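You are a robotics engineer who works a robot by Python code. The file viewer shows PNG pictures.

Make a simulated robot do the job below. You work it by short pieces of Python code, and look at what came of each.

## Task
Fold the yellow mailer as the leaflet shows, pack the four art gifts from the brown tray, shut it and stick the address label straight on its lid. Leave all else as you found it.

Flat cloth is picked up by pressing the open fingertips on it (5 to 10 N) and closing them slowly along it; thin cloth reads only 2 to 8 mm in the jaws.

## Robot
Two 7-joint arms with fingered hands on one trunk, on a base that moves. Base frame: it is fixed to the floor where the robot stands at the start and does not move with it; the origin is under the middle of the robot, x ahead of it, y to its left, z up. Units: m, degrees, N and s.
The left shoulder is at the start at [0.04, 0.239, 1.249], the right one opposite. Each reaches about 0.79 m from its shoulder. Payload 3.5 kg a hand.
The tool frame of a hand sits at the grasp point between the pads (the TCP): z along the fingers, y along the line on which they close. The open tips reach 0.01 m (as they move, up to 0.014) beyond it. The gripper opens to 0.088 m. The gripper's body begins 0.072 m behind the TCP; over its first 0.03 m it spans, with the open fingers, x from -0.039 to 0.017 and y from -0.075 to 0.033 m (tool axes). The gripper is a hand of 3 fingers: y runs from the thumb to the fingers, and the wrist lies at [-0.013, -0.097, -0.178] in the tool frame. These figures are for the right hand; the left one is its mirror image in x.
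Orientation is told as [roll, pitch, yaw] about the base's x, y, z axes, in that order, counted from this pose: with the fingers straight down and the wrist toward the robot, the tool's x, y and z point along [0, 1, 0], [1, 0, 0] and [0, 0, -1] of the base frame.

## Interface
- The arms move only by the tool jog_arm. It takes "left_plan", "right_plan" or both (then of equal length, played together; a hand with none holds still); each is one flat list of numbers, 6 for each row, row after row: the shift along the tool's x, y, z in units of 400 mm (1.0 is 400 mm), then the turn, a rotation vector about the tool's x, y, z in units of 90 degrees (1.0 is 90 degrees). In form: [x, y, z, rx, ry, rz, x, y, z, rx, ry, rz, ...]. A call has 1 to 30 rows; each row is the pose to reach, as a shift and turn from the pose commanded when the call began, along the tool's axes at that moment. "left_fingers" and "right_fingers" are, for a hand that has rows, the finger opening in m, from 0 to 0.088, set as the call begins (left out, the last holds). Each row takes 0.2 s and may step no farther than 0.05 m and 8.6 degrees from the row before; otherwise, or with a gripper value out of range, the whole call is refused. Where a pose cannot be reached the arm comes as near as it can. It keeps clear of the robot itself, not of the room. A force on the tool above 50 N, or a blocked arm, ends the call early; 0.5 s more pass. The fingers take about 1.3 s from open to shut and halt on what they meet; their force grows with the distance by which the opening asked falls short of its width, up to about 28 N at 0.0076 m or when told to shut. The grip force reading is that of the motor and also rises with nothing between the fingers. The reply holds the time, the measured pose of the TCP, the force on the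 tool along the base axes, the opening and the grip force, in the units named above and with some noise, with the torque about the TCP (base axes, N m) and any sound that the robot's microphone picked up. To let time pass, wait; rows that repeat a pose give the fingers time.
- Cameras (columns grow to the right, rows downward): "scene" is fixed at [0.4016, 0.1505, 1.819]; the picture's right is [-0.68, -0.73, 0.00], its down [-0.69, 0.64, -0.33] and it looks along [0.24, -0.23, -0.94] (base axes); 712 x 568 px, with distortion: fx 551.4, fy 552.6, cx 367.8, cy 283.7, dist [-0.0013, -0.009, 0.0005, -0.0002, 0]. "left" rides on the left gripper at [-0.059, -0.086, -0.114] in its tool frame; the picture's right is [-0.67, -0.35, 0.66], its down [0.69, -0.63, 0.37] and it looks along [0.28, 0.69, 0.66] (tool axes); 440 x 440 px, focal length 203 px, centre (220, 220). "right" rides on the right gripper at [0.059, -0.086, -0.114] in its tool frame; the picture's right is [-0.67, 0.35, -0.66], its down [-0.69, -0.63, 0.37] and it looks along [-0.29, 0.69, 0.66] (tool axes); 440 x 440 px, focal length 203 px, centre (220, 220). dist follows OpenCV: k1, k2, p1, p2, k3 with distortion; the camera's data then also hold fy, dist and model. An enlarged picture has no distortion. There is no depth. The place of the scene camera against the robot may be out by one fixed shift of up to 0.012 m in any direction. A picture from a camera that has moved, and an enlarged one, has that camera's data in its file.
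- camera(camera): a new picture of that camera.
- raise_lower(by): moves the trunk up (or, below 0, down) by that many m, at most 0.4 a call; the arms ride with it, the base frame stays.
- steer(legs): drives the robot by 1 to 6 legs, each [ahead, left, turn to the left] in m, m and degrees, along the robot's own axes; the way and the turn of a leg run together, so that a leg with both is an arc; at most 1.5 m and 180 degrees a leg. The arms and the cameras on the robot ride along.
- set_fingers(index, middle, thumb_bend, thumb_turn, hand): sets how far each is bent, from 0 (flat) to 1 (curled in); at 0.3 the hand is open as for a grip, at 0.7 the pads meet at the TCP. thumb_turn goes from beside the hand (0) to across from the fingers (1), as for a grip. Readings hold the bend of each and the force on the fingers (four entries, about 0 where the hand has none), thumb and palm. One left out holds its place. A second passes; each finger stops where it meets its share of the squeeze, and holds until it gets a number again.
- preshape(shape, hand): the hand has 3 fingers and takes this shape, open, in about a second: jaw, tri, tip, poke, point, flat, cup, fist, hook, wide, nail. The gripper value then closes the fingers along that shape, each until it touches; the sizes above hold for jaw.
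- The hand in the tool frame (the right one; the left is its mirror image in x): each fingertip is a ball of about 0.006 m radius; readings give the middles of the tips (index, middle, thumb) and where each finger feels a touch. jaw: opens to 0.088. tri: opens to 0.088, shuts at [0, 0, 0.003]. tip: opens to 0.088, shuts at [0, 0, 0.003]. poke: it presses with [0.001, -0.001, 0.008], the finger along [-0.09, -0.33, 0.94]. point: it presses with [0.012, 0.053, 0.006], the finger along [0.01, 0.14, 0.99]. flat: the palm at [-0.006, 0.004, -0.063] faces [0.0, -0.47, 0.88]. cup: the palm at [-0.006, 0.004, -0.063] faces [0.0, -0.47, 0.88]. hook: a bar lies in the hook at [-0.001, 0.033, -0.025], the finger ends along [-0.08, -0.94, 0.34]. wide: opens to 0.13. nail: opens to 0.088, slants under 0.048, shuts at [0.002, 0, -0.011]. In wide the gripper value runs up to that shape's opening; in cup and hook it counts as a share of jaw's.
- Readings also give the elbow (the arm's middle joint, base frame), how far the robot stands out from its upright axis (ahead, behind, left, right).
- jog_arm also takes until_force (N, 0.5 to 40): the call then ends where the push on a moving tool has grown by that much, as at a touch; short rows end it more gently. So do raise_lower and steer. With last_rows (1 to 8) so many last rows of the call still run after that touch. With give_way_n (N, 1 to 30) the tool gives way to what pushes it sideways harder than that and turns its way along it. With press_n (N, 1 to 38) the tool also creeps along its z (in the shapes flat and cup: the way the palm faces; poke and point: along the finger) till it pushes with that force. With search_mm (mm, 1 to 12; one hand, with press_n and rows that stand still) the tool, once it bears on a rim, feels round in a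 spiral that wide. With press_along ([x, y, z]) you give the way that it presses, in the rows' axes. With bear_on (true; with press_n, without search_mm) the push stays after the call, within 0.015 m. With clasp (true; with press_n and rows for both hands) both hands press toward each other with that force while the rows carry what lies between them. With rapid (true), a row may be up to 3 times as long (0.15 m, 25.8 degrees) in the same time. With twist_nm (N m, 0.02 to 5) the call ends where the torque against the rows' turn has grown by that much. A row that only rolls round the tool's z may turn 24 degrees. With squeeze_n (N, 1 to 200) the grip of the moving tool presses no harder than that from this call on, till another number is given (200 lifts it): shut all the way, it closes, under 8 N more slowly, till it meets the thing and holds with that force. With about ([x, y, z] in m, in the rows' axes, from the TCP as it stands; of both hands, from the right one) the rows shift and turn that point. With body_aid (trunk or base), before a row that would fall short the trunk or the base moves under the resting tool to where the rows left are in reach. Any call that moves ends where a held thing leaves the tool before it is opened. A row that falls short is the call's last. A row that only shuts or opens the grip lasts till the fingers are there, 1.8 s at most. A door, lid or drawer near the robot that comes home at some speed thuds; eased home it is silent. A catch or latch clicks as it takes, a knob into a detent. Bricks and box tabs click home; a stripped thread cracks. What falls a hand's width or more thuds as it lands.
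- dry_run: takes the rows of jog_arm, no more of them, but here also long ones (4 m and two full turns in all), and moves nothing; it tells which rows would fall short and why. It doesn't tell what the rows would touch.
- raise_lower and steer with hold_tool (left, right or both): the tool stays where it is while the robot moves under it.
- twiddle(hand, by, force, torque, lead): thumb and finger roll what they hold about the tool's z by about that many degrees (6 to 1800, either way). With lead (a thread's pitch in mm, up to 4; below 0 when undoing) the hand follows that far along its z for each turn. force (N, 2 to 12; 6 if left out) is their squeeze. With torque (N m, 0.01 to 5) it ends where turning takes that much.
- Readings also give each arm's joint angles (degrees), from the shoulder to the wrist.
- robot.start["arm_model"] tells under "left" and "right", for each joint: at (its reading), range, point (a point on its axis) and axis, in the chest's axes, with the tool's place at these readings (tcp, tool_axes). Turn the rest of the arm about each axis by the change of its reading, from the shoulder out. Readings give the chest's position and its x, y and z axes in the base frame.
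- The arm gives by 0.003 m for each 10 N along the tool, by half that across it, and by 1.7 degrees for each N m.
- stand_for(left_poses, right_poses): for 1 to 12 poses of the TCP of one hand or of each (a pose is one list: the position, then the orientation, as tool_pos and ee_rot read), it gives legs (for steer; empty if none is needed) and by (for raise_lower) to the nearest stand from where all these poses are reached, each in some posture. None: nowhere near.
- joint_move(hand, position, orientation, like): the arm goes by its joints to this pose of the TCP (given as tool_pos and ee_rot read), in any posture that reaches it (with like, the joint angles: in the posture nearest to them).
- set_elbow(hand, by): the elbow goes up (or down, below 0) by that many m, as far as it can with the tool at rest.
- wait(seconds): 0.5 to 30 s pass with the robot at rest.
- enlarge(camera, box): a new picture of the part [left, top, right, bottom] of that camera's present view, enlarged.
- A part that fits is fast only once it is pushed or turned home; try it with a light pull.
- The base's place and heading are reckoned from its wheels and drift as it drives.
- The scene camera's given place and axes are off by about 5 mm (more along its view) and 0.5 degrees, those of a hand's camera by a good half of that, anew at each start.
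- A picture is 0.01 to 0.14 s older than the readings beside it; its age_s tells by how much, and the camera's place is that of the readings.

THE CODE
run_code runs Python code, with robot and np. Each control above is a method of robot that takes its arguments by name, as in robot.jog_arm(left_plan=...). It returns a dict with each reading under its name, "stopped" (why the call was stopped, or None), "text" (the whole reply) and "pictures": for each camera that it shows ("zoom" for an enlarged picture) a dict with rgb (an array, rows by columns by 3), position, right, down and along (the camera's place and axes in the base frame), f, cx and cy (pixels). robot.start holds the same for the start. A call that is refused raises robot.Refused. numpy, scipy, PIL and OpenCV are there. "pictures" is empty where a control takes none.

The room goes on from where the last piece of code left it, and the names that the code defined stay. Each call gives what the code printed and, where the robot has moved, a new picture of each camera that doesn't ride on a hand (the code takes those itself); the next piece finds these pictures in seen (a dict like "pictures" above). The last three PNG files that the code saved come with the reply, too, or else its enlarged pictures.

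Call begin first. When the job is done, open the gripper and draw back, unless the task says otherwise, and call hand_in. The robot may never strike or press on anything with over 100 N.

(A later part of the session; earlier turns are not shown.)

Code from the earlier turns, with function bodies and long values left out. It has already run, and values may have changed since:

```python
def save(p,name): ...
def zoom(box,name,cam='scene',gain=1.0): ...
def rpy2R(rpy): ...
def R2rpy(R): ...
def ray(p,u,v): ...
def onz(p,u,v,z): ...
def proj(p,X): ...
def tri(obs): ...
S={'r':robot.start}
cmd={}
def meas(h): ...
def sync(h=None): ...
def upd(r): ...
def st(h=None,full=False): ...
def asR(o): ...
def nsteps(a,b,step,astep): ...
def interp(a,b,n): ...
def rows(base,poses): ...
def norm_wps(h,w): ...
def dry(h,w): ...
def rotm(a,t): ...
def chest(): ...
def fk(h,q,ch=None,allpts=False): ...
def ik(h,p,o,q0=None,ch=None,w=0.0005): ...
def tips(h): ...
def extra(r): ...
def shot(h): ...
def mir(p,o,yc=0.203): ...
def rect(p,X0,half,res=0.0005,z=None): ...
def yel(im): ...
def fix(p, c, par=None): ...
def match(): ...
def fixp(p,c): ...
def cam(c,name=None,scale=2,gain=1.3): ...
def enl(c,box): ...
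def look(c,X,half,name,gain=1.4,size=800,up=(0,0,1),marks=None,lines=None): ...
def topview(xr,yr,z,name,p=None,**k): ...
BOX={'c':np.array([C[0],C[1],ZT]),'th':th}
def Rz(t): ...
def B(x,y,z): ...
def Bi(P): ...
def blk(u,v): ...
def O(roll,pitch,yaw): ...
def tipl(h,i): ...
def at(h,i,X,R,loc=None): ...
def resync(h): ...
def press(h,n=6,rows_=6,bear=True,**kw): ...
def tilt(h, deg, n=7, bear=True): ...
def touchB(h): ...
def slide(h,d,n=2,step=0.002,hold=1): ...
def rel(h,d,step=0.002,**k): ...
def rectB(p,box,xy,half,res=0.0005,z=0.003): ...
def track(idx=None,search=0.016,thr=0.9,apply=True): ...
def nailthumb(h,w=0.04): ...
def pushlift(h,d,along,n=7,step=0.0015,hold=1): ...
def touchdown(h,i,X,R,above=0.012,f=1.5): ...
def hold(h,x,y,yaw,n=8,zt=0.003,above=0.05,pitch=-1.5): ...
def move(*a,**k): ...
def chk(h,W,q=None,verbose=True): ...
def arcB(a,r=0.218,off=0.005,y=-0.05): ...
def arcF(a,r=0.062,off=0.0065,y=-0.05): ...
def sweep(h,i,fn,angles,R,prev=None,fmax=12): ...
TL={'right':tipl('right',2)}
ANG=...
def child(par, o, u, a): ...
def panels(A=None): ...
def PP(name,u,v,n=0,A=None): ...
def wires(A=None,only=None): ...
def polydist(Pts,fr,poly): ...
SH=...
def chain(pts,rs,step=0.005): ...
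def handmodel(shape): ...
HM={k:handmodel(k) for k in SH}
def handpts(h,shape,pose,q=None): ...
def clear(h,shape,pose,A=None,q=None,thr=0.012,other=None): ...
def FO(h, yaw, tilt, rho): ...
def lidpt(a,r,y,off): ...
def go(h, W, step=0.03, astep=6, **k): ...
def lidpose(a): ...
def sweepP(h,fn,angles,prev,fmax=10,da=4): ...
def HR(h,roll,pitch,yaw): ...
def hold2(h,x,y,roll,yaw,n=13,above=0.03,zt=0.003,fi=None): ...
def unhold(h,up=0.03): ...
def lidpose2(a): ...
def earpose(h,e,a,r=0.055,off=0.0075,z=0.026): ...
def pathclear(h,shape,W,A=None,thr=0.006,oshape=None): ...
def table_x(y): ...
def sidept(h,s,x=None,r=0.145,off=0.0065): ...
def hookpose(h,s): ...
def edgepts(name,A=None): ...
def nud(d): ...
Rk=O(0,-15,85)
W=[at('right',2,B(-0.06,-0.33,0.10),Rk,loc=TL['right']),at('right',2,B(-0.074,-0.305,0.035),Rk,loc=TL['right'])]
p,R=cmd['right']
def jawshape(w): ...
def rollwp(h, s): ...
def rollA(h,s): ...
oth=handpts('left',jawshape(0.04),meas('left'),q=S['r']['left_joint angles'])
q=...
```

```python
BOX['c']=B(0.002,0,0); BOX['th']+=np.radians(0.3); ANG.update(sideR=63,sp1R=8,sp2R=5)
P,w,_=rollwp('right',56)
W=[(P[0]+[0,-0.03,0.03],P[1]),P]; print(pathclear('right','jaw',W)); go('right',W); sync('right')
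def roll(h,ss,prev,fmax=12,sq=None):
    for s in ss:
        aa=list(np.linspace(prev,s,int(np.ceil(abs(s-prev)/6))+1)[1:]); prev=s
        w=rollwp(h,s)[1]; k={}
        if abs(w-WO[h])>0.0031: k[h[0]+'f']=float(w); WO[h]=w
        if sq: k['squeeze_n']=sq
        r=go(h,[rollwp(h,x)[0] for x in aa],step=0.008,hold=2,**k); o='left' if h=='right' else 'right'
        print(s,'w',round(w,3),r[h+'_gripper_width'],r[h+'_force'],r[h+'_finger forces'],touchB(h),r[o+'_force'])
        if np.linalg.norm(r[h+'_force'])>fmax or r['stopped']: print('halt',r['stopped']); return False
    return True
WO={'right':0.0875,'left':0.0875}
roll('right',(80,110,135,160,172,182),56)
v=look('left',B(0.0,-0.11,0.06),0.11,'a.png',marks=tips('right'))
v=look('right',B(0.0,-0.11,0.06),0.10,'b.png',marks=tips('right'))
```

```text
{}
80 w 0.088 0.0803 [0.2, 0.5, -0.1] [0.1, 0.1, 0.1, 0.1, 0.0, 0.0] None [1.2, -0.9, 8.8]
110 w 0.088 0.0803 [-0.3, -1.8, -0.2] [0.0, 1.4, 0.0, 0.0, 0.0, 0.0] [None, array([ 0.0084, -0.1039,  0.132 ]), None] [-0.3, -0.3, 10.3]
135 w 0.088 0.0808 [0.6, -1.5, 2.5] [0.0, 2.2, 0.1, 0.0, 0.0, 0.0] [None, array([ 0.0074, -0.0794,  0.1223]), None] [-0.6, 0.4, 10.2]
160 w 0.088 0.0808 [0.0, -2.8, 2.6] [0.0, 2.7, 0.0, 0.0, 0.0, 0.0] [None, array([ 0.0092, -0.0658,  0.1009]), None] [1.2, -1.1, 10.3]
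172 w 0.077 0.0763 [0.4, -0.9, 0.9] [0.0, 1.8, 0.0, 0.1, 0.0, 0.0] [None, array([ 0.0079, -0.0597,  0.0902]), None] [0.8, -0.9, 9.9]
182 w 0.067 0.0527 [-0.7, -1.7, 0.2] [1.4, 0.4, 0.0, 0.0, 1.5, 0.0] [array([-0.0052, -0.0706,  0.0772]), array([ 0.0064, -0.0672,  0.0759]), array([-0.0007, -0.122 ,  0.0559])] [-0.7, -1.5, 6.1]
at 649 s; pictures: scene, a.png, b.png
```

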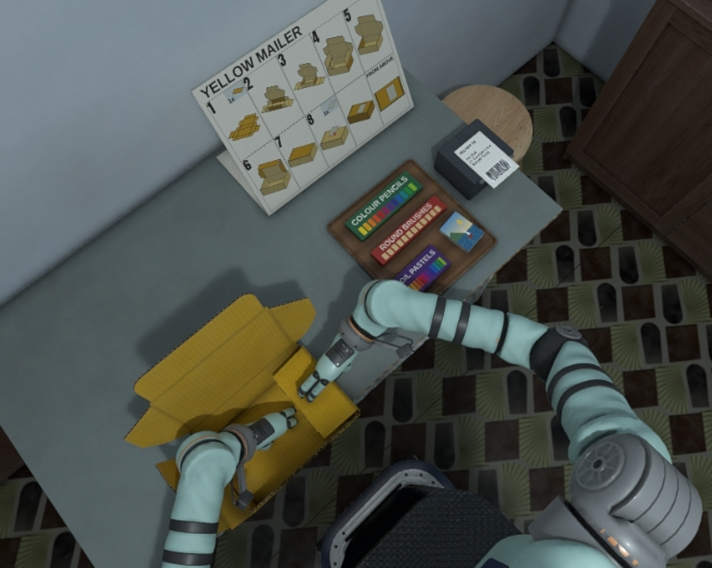

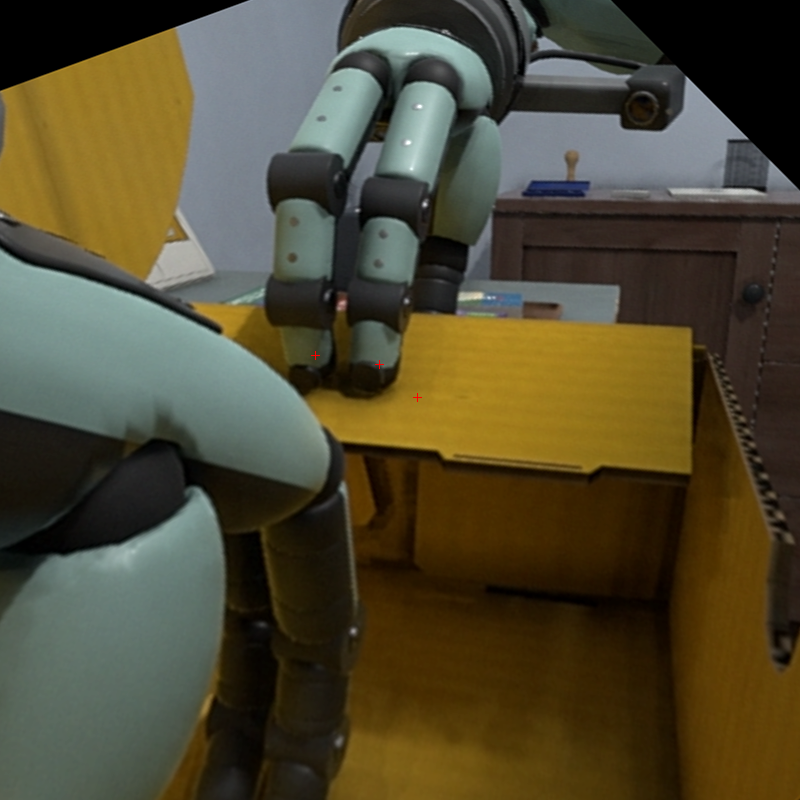

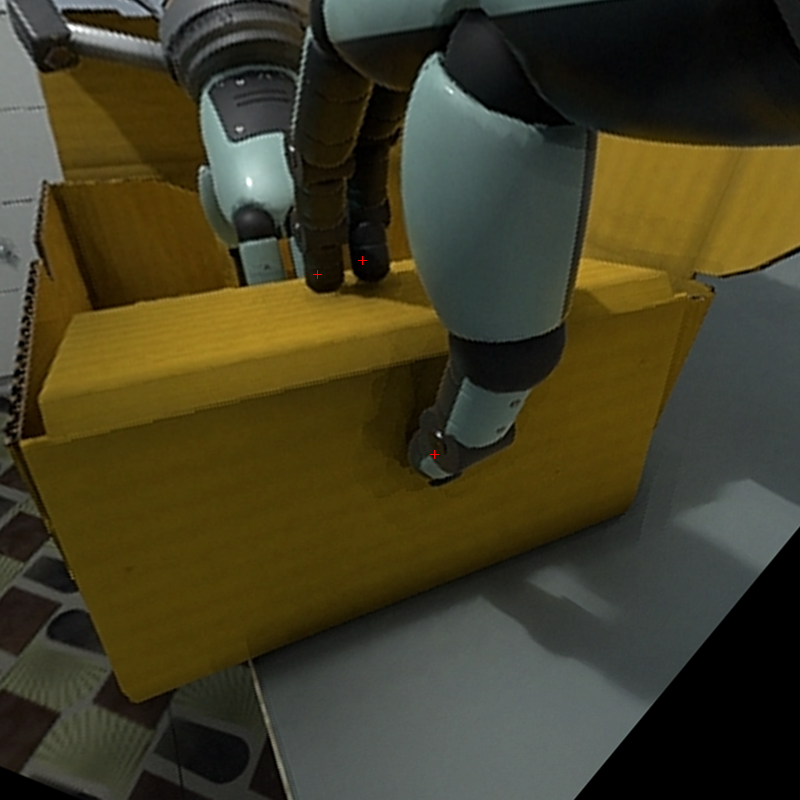

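```python
print(S['r']['right_fingertips'],S['r']['right_gripper_force'])
roll('right',(197,212,228),182)
print(S['r']['right_fingertips'],S['r']['right_gripper_force'])
v=look('left',B(0.0,-0.11,0.05),0.11,'a.png',marks=tips('right'))
v=look('right',B(0.0,-0.11,0.06),0.10,'b.png',marks=tips('right'))
v=look('scene',B(0.0,-0.11,0.06),0.12,'c.png',marks=tips('right'))
```

```text
[[0.0058, 0.0326, 0.004], [-0.0086, 0.0345, 0.0035], [0.0, -0.0312, 0.0026]] 2.9
197 w 0.059 0.0605 [0.1, -2.0, 2.9] [1.8, 1.5, 0.0, 0.0, 0.0, 0.0] [array([-0.005 , -0.0632,  0.0663]), array([ 0.0087, -0.0601,  0.0652]), None] [-0.3, -1.4, 10.5]
212 w 0.052 0.0542 [-0.7, 1.2, 13.7] [6.4, 7.5, 0.0, 0.0, 0.5, 0.0] [array([-0.0045, -0.0641,  0.0568]), array([ 0.0093, -0.0613,  0.056 ]), array([-0.0007, -0.1211,  0.0544])] [0.7, -0.9, 10.0]
halt None
[[0.005, 0.0357, 0.0027], [-0.0094, 0.0365, 0.0023], [-0.0001, -0.0289, 0.0023]] 5.6
at 652 s; pictures: scene, a.png, b.png, c.png
```

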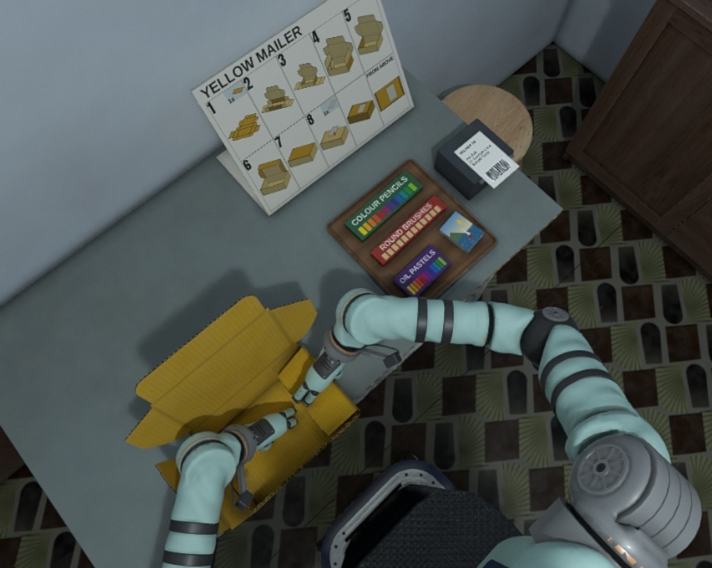

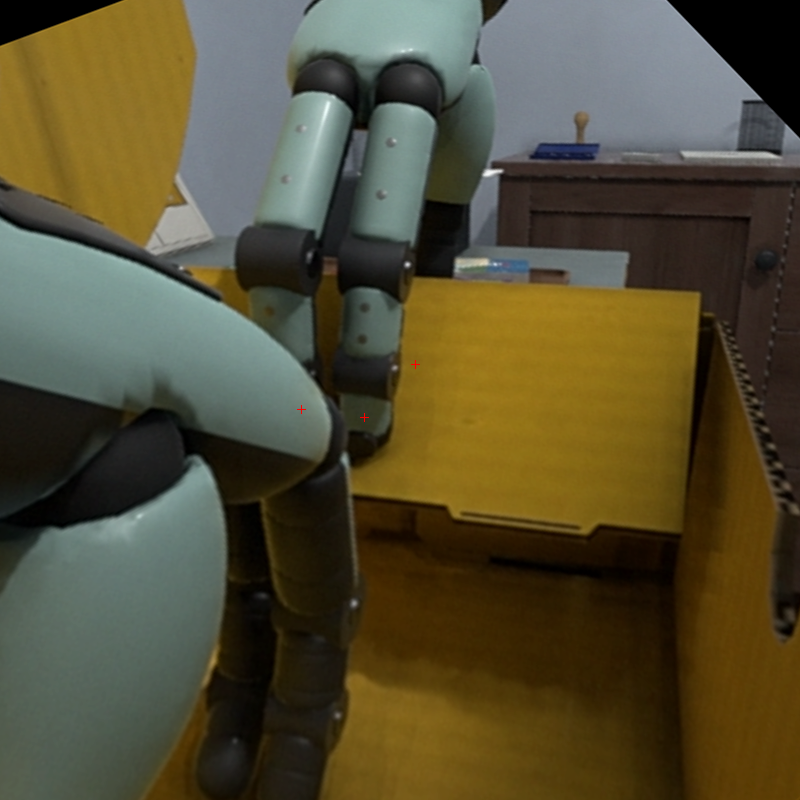

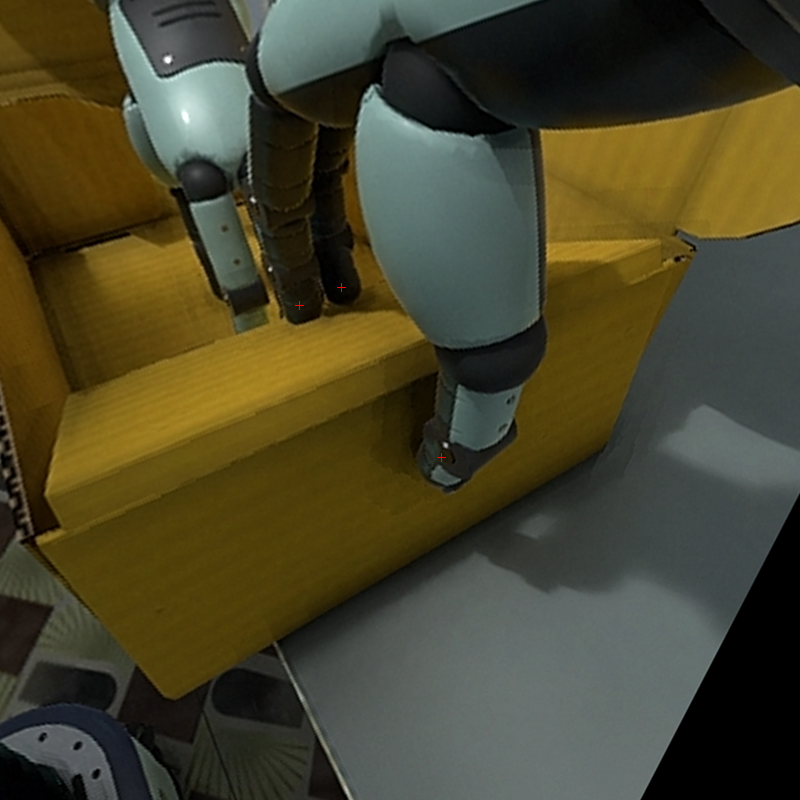

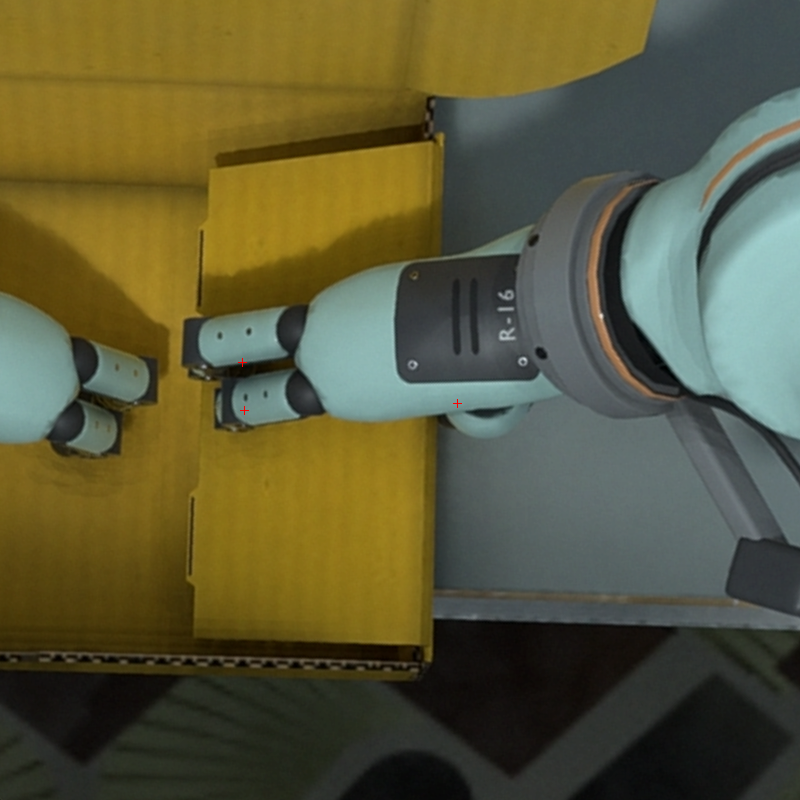

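```python
r=go('right',[rollwp('right',204)[0]],step=0.003,hold=2); st()
v=look('right',B(0.075,-0.123,0.075),0.03,'a.png',gain=1.8)
v=look('right',B(-0.075,-0.12,0.075),0.025,'b.png',gain=1.8)
v=look('left',B(-0.06,-0.11,0.065),0.035,'c.png',gain=2)
```

```text
left pos [0.5708 0.215  0.7622] rot [0.3, -0.1, -91.9] F [-0.5, -1.9, 10.3] w 0.0366 gf 0.9 ff [3.6, 0.5, 0.1, 0.0, 6.1, 0.0]
right pos [0.5698 0.1024 0.8094] rot [-0.1, -10.7, 88.9] F [0.6, 1.0, 3.0] w 0.0514 gf 5.1 ff [2.5, 2.1, 0.0, 0.0, 3.2, 0.0]
at 653 s; pictures: scene, a.png, b.png, c.png
```

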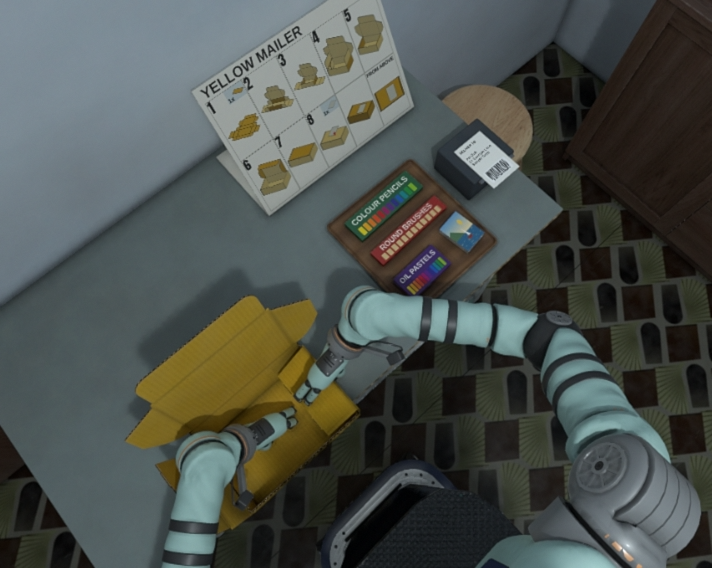

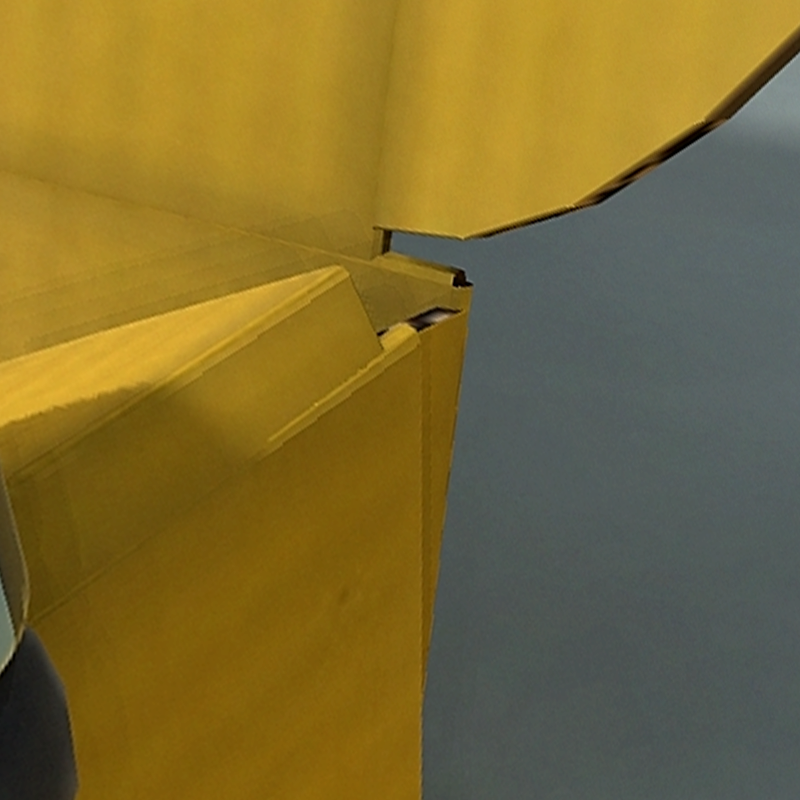

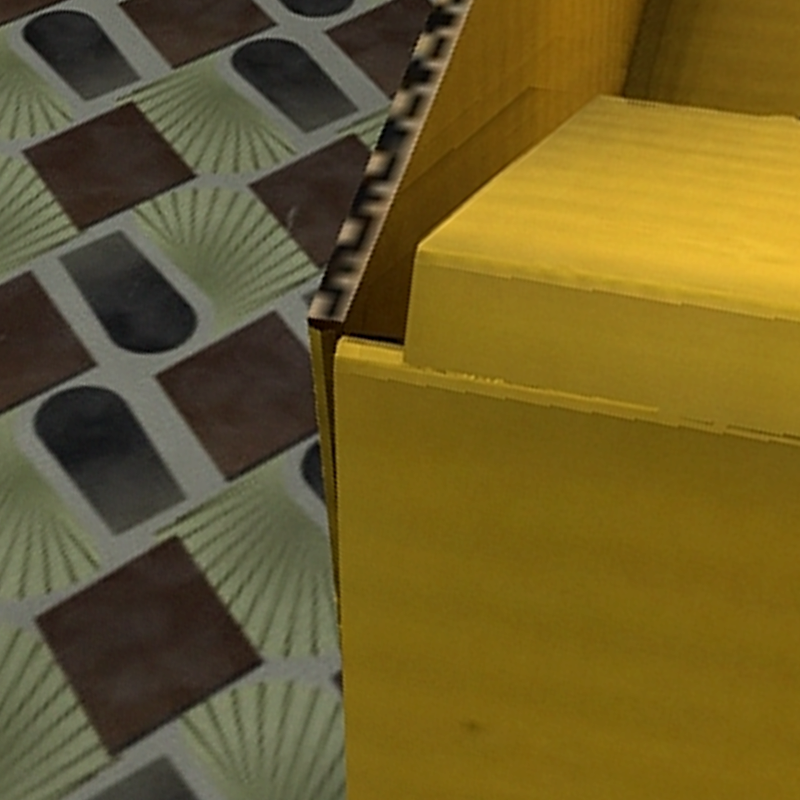

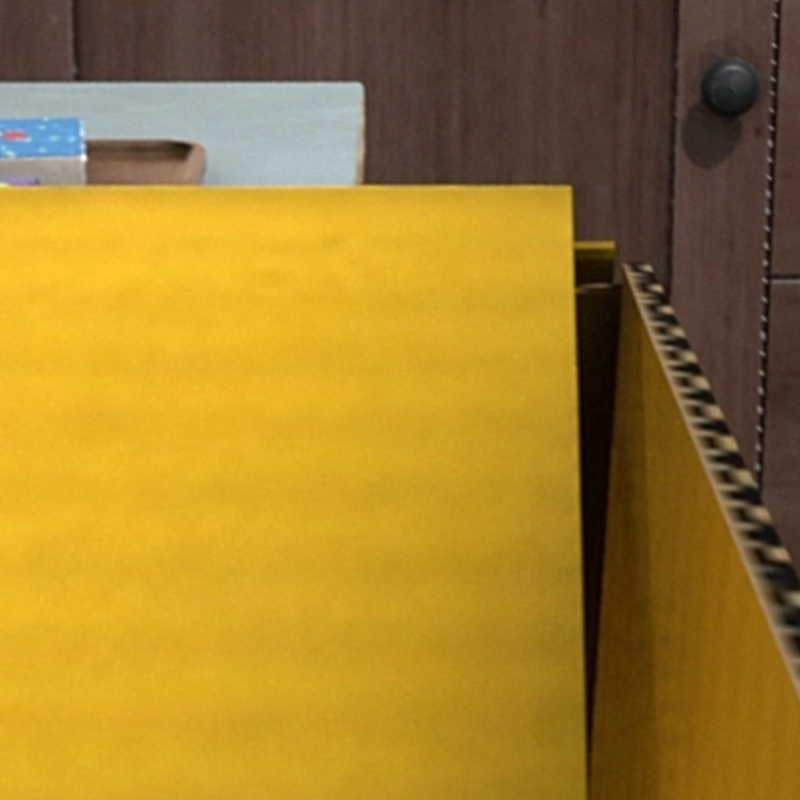

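```python
roll('right',(190,178,168),204)
ANG.update(back=79,sideR=80,sp1R=15,sp2R=70)
unhold('left',0.03)
p,R=cmd['left']; top=Bi(PP('tuck',0.069,0.04)); print(top)
Rl=O(0,-20,-35)
def lidhook(x,z): return at('left',1,B(x,0.04,z),Rl,loc=[0.0095,0.0502,0.0028])
oth=handpts('right','jaw',meas('right'),q=S['r']['right_joint angles'])
W=[(p+[0,0.0,0.10],R),(p+[0,0.06,0.22],R),lidhook(0.08,0.34),lidhook(top[0]+0.025,0.33),lidhook(top[0]+0.022,top[2]-0.018)]
print(pathclear('left','jaw',W,thr=0.012,oshape='jaw')); chk('left',W+[lidhook(0.08,0.28)])
v=look('scene',B(0.03,-0.05,0.10),0.2,'a.png',lines=wires(only=['back','lid','tuck','dustR','base']))
```

```text
190 w 0.061 0.0582 [1.0, 0.2, 0.9] [0.4, 0.3, 0.1, 0.0, 0.3, 0.0] [array([-0.0039, -0.063 ,  0.07  ]), array([ 0.0109, -0.064 ,  0.0698]), array([ 0.0003, -0.1244,  0.0517])] [0.5, 0.4, 10.4]
178 w 0.071 0.07 [0.0, -0.4, 0.5] [0.4, 0.2, 0.0, 0.0, 0.0, 0.0] [array([-0.0062, -0.0627,  0.0823]), None, None] [1.1, -0.8, 9.3]
168 w 0.082 0.0803 [-0.2, -0.1, 0.6] [0.2, 0.2, 0.0, 0.0, 0.0, 0.0] None [0.9, -0.8, 10.9]
  >> stopped in row 2 (left hand): the held thing left the tool; the commanded pose is now the measured one
[0.1455 0.04   0.2896]
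{(0, 'middle', 'o_middle'): 16, (0, 'index', 'o_index'): 18, (0, 'middle', 'o_index'): 20, (0, 'index', 'o_middle'): 21, (4, 'index', 'tuck'): -1, (4, 'middle', 'tuck'): 6}
[0.571 0.217 0.886] [ 46.  30. -44.  99.  97. -86. -10.] 0.0 0.0
[0.571 0.277 1.006] [ 54.  44. -36. 109. 117. -97.   1.] 0.0 0.0
[0.608 0.26  1.074] [ 50.  43. -32. 130.  68. -91.  64.] 0.0 0.0
[0.699 0.258 1.064] [ 54.  39. -32. 109.  66. -79.  47.] 0.0 0.0
[0.696 0.258 1.006] [ 47.  37. -34. 108.  58. -71.  43.] 0.0 0.0
[0.608 0.26  1.014] [ 39.  38. -32. 129.  57. -85.  55.] 0.0 0.0
at 659 s; pictures: scene, a.png
```

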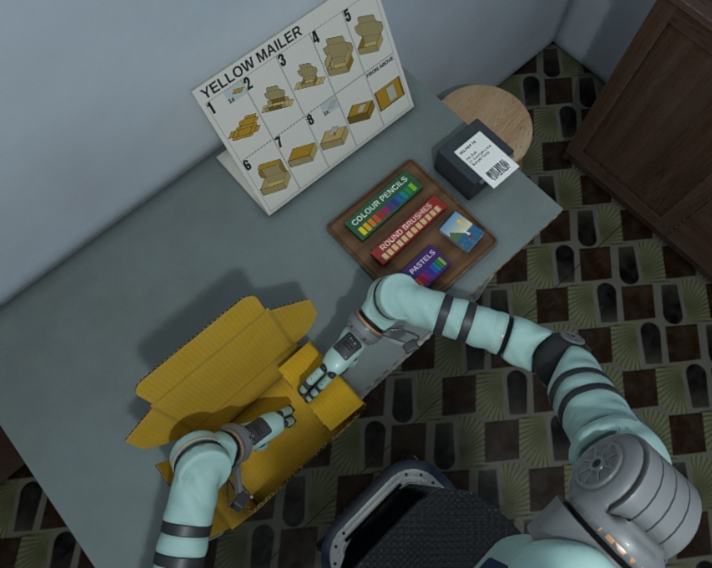

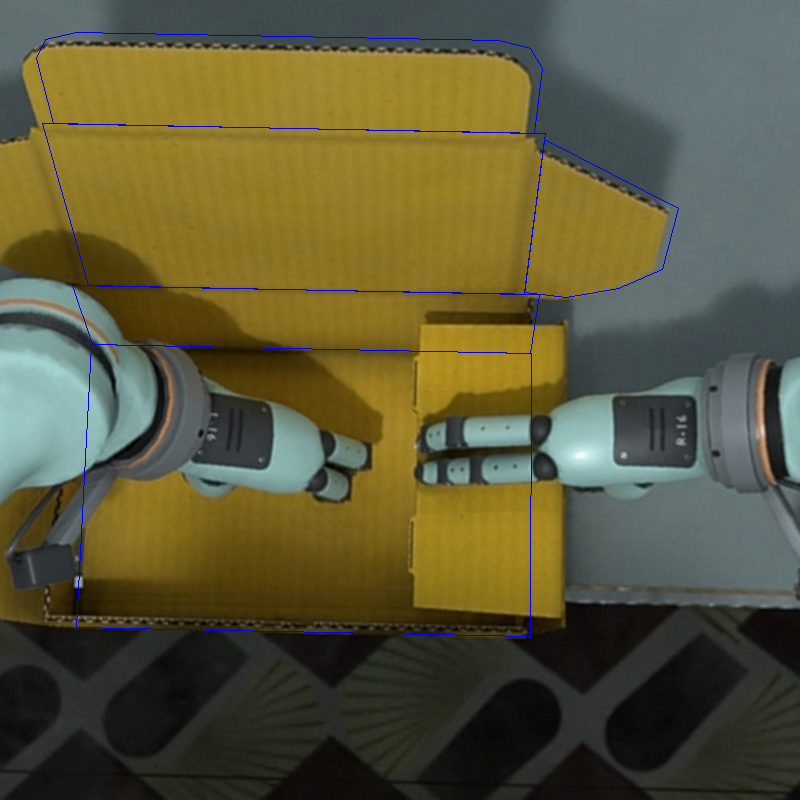

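```python
BOX['c']=B(0.0,0.005,0); ANG.update(back=79.5)
p,R=cmd['left']
go('left',[(p+[0,0.0,0.10],R),(p+[0,0.06,0.22],R)]); 
go('left',[lidhook(0.08,0.34),lidhook(0.175,0.33)],lf=0.088); sync('left')
go('left',[lidhook(0.172,0.268)],step=0.01,until_force=2)
for x,z in((0.15,0.272),(0.13,0.275),(0.11,0.277),(0.095,0.278)):
    r=go('left',[lidhook(x,z)],step=0.006,hold=2); print(x,r['left_force'],r['left_finger forces'],touchB('left'),r['right_finger forces'])
v=look('scene',B(0.03,-0.05,0.10),0.2,'a.png',lines=wires({'back':90,'lid':0},only=['back','lid','tuck','dustR','base']))
v=look('right',B(0.07,-0.123,0.075),0.05,'b.png',gain=1.8)
```

```text
0.15 [0.2, 0.0, 0.8] [0.4, 0.1, 0.1, 0.1, 0.1, 0.1] [array([0.1202, 0.0388, 0.2958]), None, None] [0.2, 0.2, 0.1, 0.0, 0.0, 0.0]
0.13 [-0.2, -0.6, 0.4] [0.1, 0.0, 0.0, 0.1, 0.0, 0.0] None [0.2, 0.2, 0.0, 0.1, 0.1, 0.0]
0.11 [-0.5, -0.6, 0.2] [0.3, 0.0, 0.1, 0.0, 0.0, 0.0] None [0.1, 0.1, 0.0, 0.0, 0.0, 0.1]
0.095 [0.0, 0.1, 0.1] [0.3, 0.0, 0.0, 0.1, 0.0, 0.1] None [0.1, 0.1, 0.0, 0.1, 0.1, 0.1]
at 675 s; pictures: scene, a.png, b.png
```

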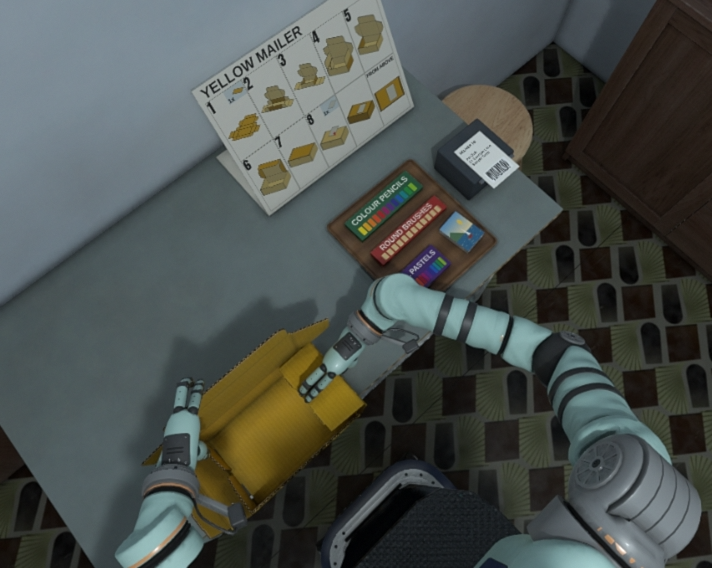

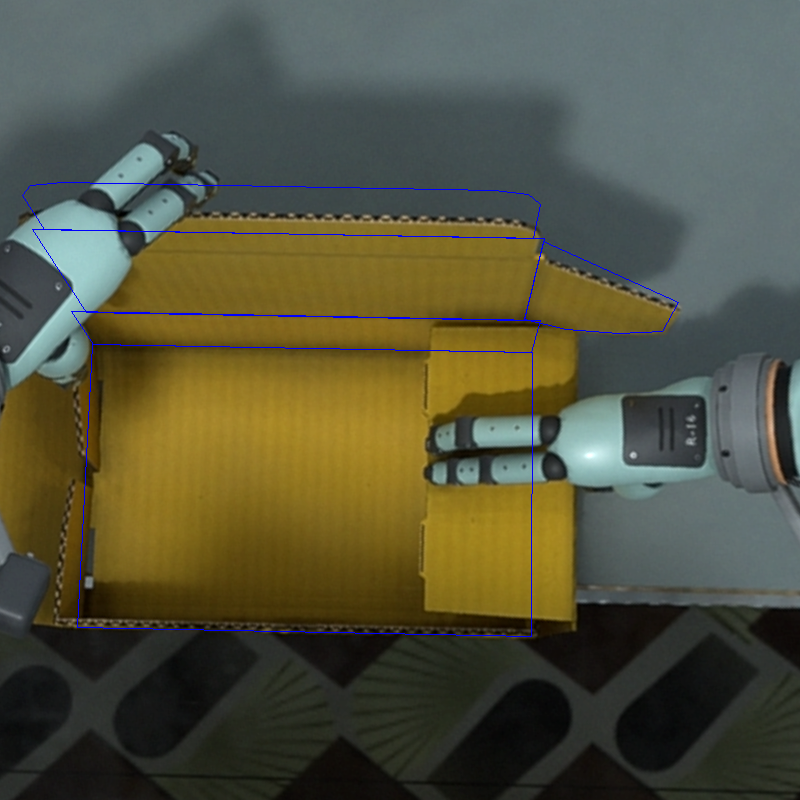

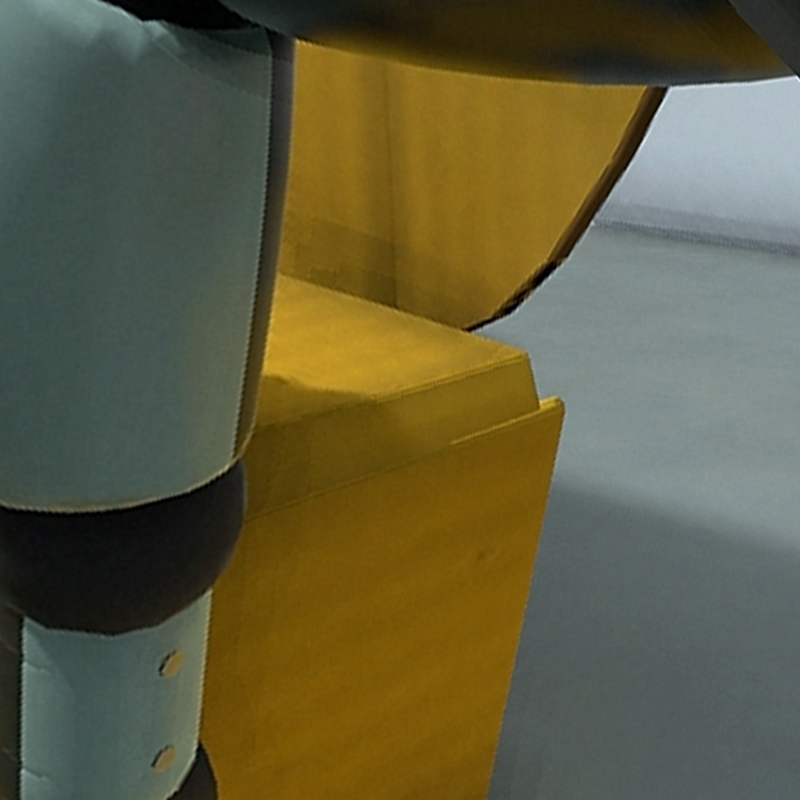

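```python
ANG.update(back=90,lid=2)
def pinchpose(h,Fp,Tp,x=0.0):
    t=1 if h=='left' else -1; Fp=np.array(Fp);Tp=np.array(Tp); e=Fp-Tp; d=np.linalg.norm(e); pitch=-np.degrees(np.arctan2(e[1],-e[0]))
    R=O(0,pitch,-t*90); return (B(x,t*Fp[0],Fp[1])-R@np.array([0,d/2,0.0025]),R),max(0,d-0.012)
def pinchgo(h,Fp,Tp,step=0.004,hold=2,**k):
    P,w=pinchpose(h,Fp,Tp)
    if abs(w-WO[h])>0.0031: k[h[0]+'f']=float(w); WO[h]=w
    r=go(h,[P],step=step,hold=hold,**k); o='left' if h=='right' else 'right'
    print(Fp,'w',round(w,3),r[h+'_gripper_width'],r[h+'_force'],r[h+'_finger forces'],touchB(h),r[o+'_force']); return r
print([Bi(t) for t in tips('right')])
pinchgo('right',(0.076,0.092),(0.143,0.055))
pinchgo('right',(0.066,0.088),(0.132,0.053))
roll('right',(192,202,212),182,fmax=9)
v=look('right',B(0.04,-0.12,0.07),0.07,'b.png',gain=1.6)
v=look('scene',B(0.0,-0.11,0.06),0.12,'c.png',marks=tips('right'))
```

```text
[array([-0.0055, -0.0709,  0.0966]), array([ 0.0083, -0.0707,  0.0953]), array([-0.0004, -0.151 ,  0.0486])]
(0.076, 0.092) w 0.065 0.0477 [0.0, -0.3, -0.6] [0.7, 0.0, 0.1, 0.1, 0.6, 0.0] [array([-0.0063, -0.0834,  0.0811]), None, array([-0.0029, -0.1265,  0.0604])] [0.7, -1.2, -0.3]
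(0.066, 0.088) w 0.063 0.042 [0.3, -0.2, 1.9] [0.3, 1.0, 0.0, 0.0, 0.3, 0.0] [None, array([ 0.0122, -0.0728,  0.0755]), array([-0.0003, -0.1175,  0.0589])] [0.0, 0.4, -0.3]
192 w 0.06 0.0607 [-0.3, -0.1, 1.1] [0.7, 0.2, 0.1, 0.0, 0.0, 0.0] [array([-0.0043, -0.0634,  0.0679]), None, None] [0.6, 0.3, -0.1]
202 w 0.056 0.0591 [-0.2, -0.4, 2.0] [0.3, 1.0, 0.0, 0.1, 0.0, 0.0] [array([-0.005 , -0.0658,  0.0589]), array([ 0.0103, -0.0646,  0.058 ]), None] [0.6, 0.6, 0.1]
212 w 0.052 0.0518 [-0.5, -0.2, 1.7] [0.4, 0.9, 0.1, 0.1, 0.1, 0.0] [array([-0.0052, -0.0716,  0.0492]), array([ 0.0101, -0.0696,  0.0486]), None] [0.7, -0.2, 0.4]
at 682 s; pictures: scene, b.png, c.png
```

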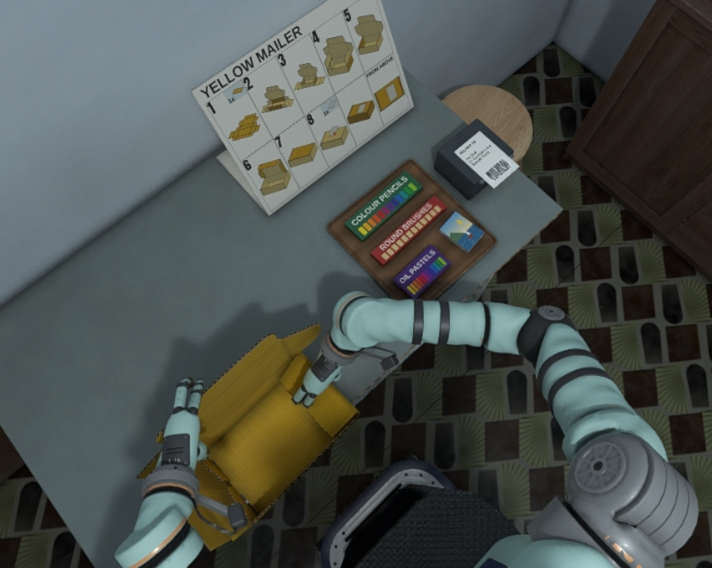

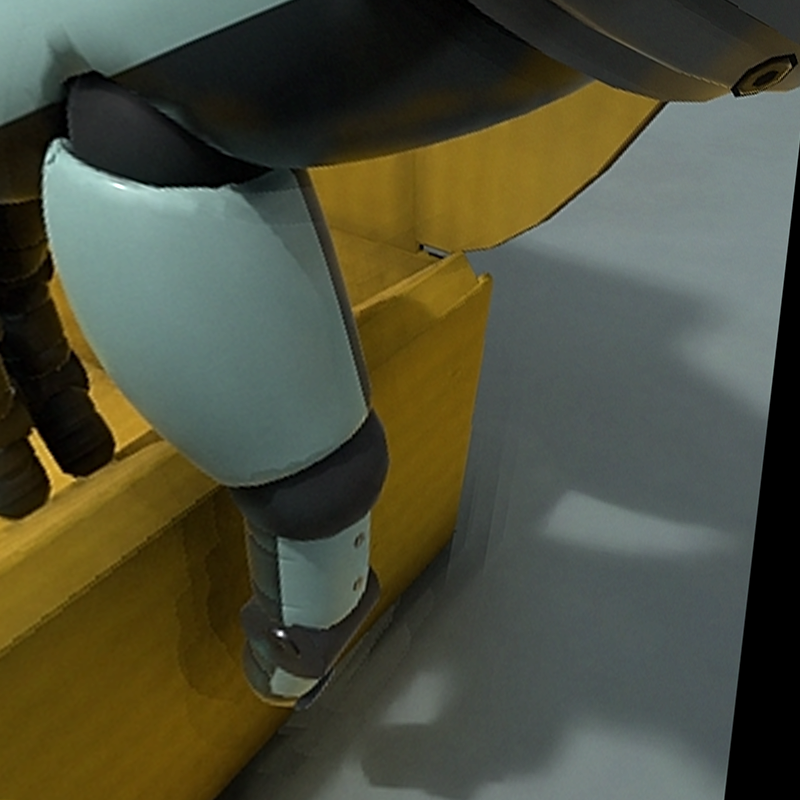

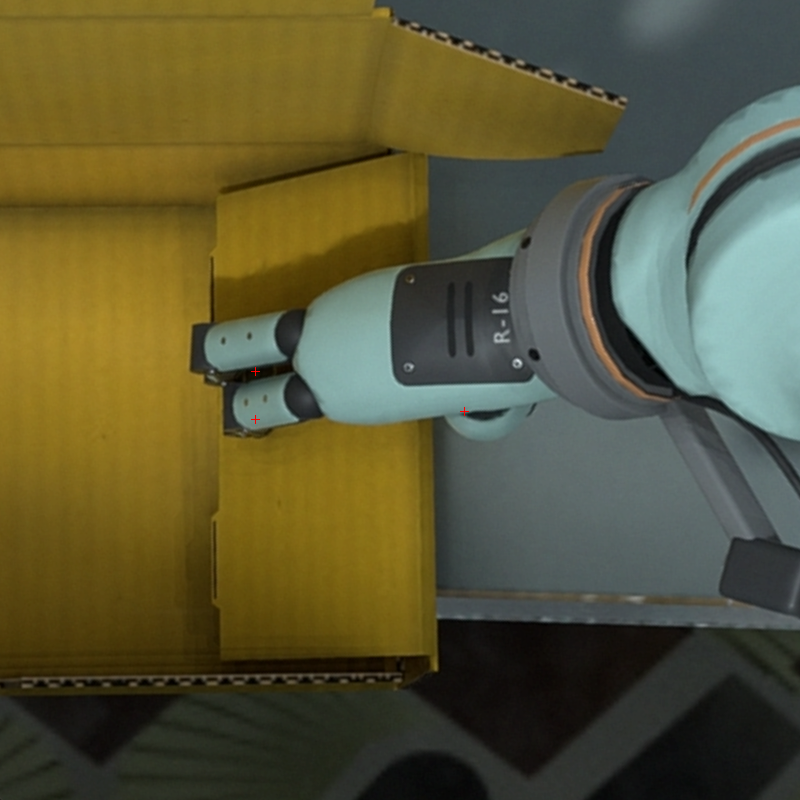

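```python
roll('right',(226,240,252),212,fmax=9,sq=10)
print(S['r']['right_fingertips'],S['r']['right_gripper_force'])
v=look('right',B(0.04,-0.12,0.06),0.08,'b.png',gain=1.6)
v=look('scene',B(0.0,-0.10,0.05),0.12,'c.png',marks=tips('right'))
v=look('left',B(0.0,-0.11,0.04),0.10,'a.png',gain=1.6)
```

```text
226 w 0.043 0.0431 [-0.6, 0.8, 1.8] [0.6, 1.0, 0.0, 0.0, 0.0, 0.1] [array([-0.0056, -0.0805,  0.0418]), array([ 0.0115, -0.0785,  0.0404]), None] [0.6, 0.0, 0.5]
240 w 0.033 0.029 [-0.2, -0.4, 0.1] [1.3, 0.6, 0.0, 0.0, 2.7, 0.0] [array([-0.0065, -0.094 ,  0.0355]), array([ 0.0077, -0.0931,  0.0349]), array([-0.0023, -0.1212,  0.0415])] [0.1, 0.0, -0.7]
252 w 0.023 0.0185 [-0.5, 0.4, 1.6] [1.1, 0.7, 0.0, 0.0, 0.5, 0.0] [array([-0.005 , -0.103 ,  0.0318]), array([ 0.0089, -0.102 ,  0.0319]), array([ 0.0005, -0.1202,  0.0354])] [0.3, 0.6, 0.6]
[[0.0046, 0.0139, 0.0024], [-0.0093, 0.0157, 0.0025], [0.0003, -0.0133, 0.0019]] 1.6
at 690 s; pictures: scene, b.png, c.png, a.png
```

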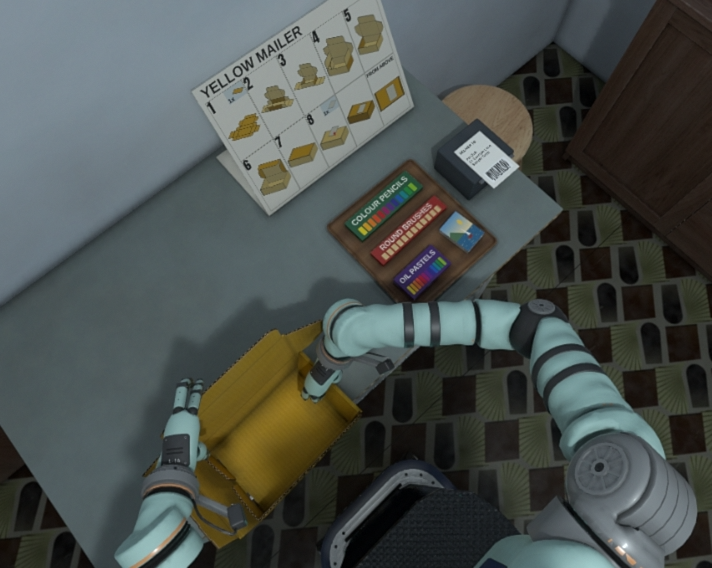

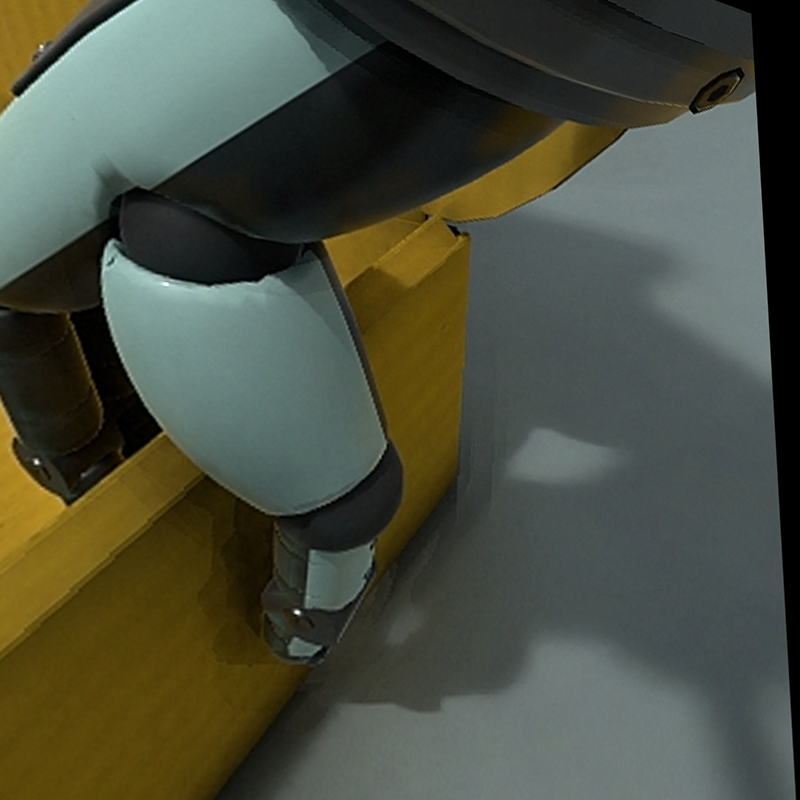

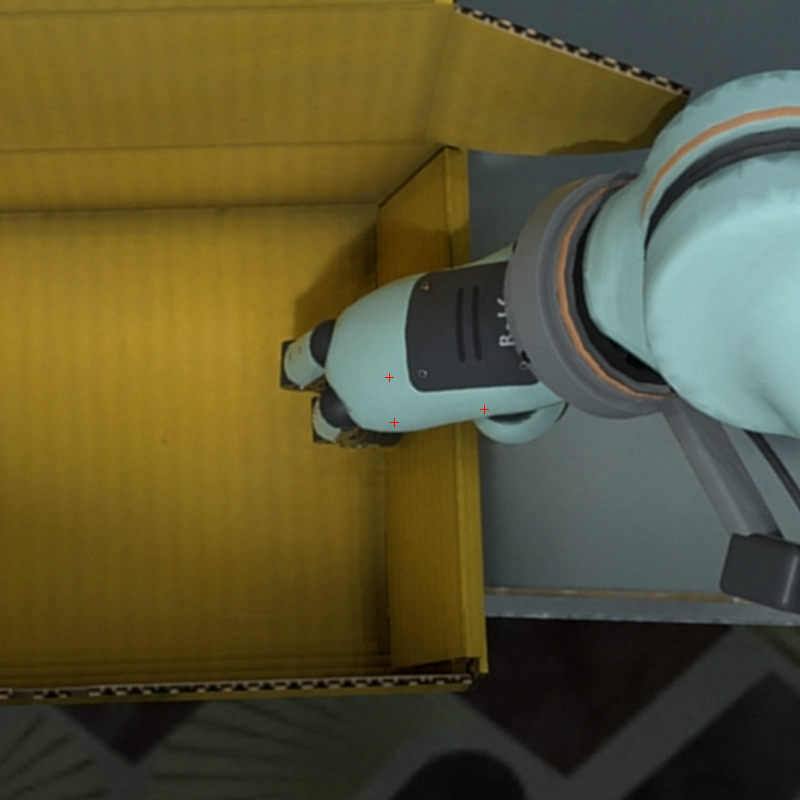

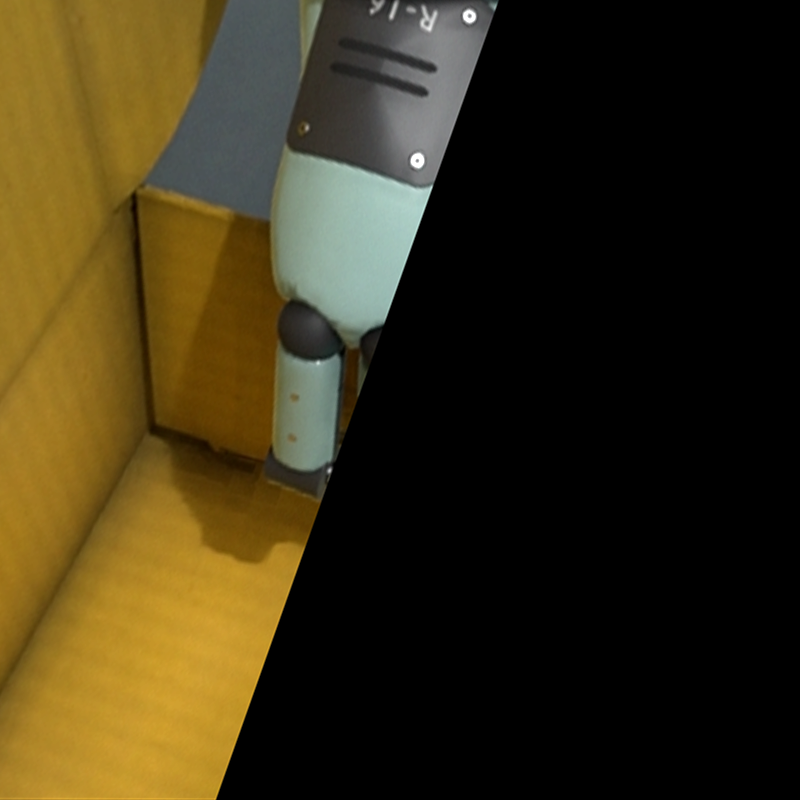

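```python
r=go('right',[(B(0,-0.116,0.032),O(0,0,90))],step=0.003,hold=8,rf=0.0,squeeze_n=12); WO['right']=0
print(extra(r)); st('right'); print(touchB('right'),r['right_fingertips'])
v=look('right',B(0.04,-0.12,0.06),0.08,'b.png',gain=1.6)
v=look('scene',B(0.0,-0.10,0.05),0.12,'c.png',marks=tips('right'))
v=look('left',B(0.04,-0.11,0.03),0.06,'a.png',gain=1.8)
```

```text
[]
right pos [0.569  0.0889 0.782 ] rot [0.1, 0.1, 88.9] F [0.1, -0.1, 4.4] w 0.0162 gf 12.1 ff [5.3, 2.1, 0.0, 0.0, 8.4, 0.1]
[array([-0.0037, -0.1102,  0.0311]), array([ 0.009 , -0.1092,  0.0308]), array([-0.0006, -0.1229,  0.0333])] [[0.0052, 0.0112, 0.0018], [-0.0093, 0.0121, 0.0012], [0.0001, -0.009, -0.0006]]
at 695 s; pictures: scene, b.png, c.png, a.png
```

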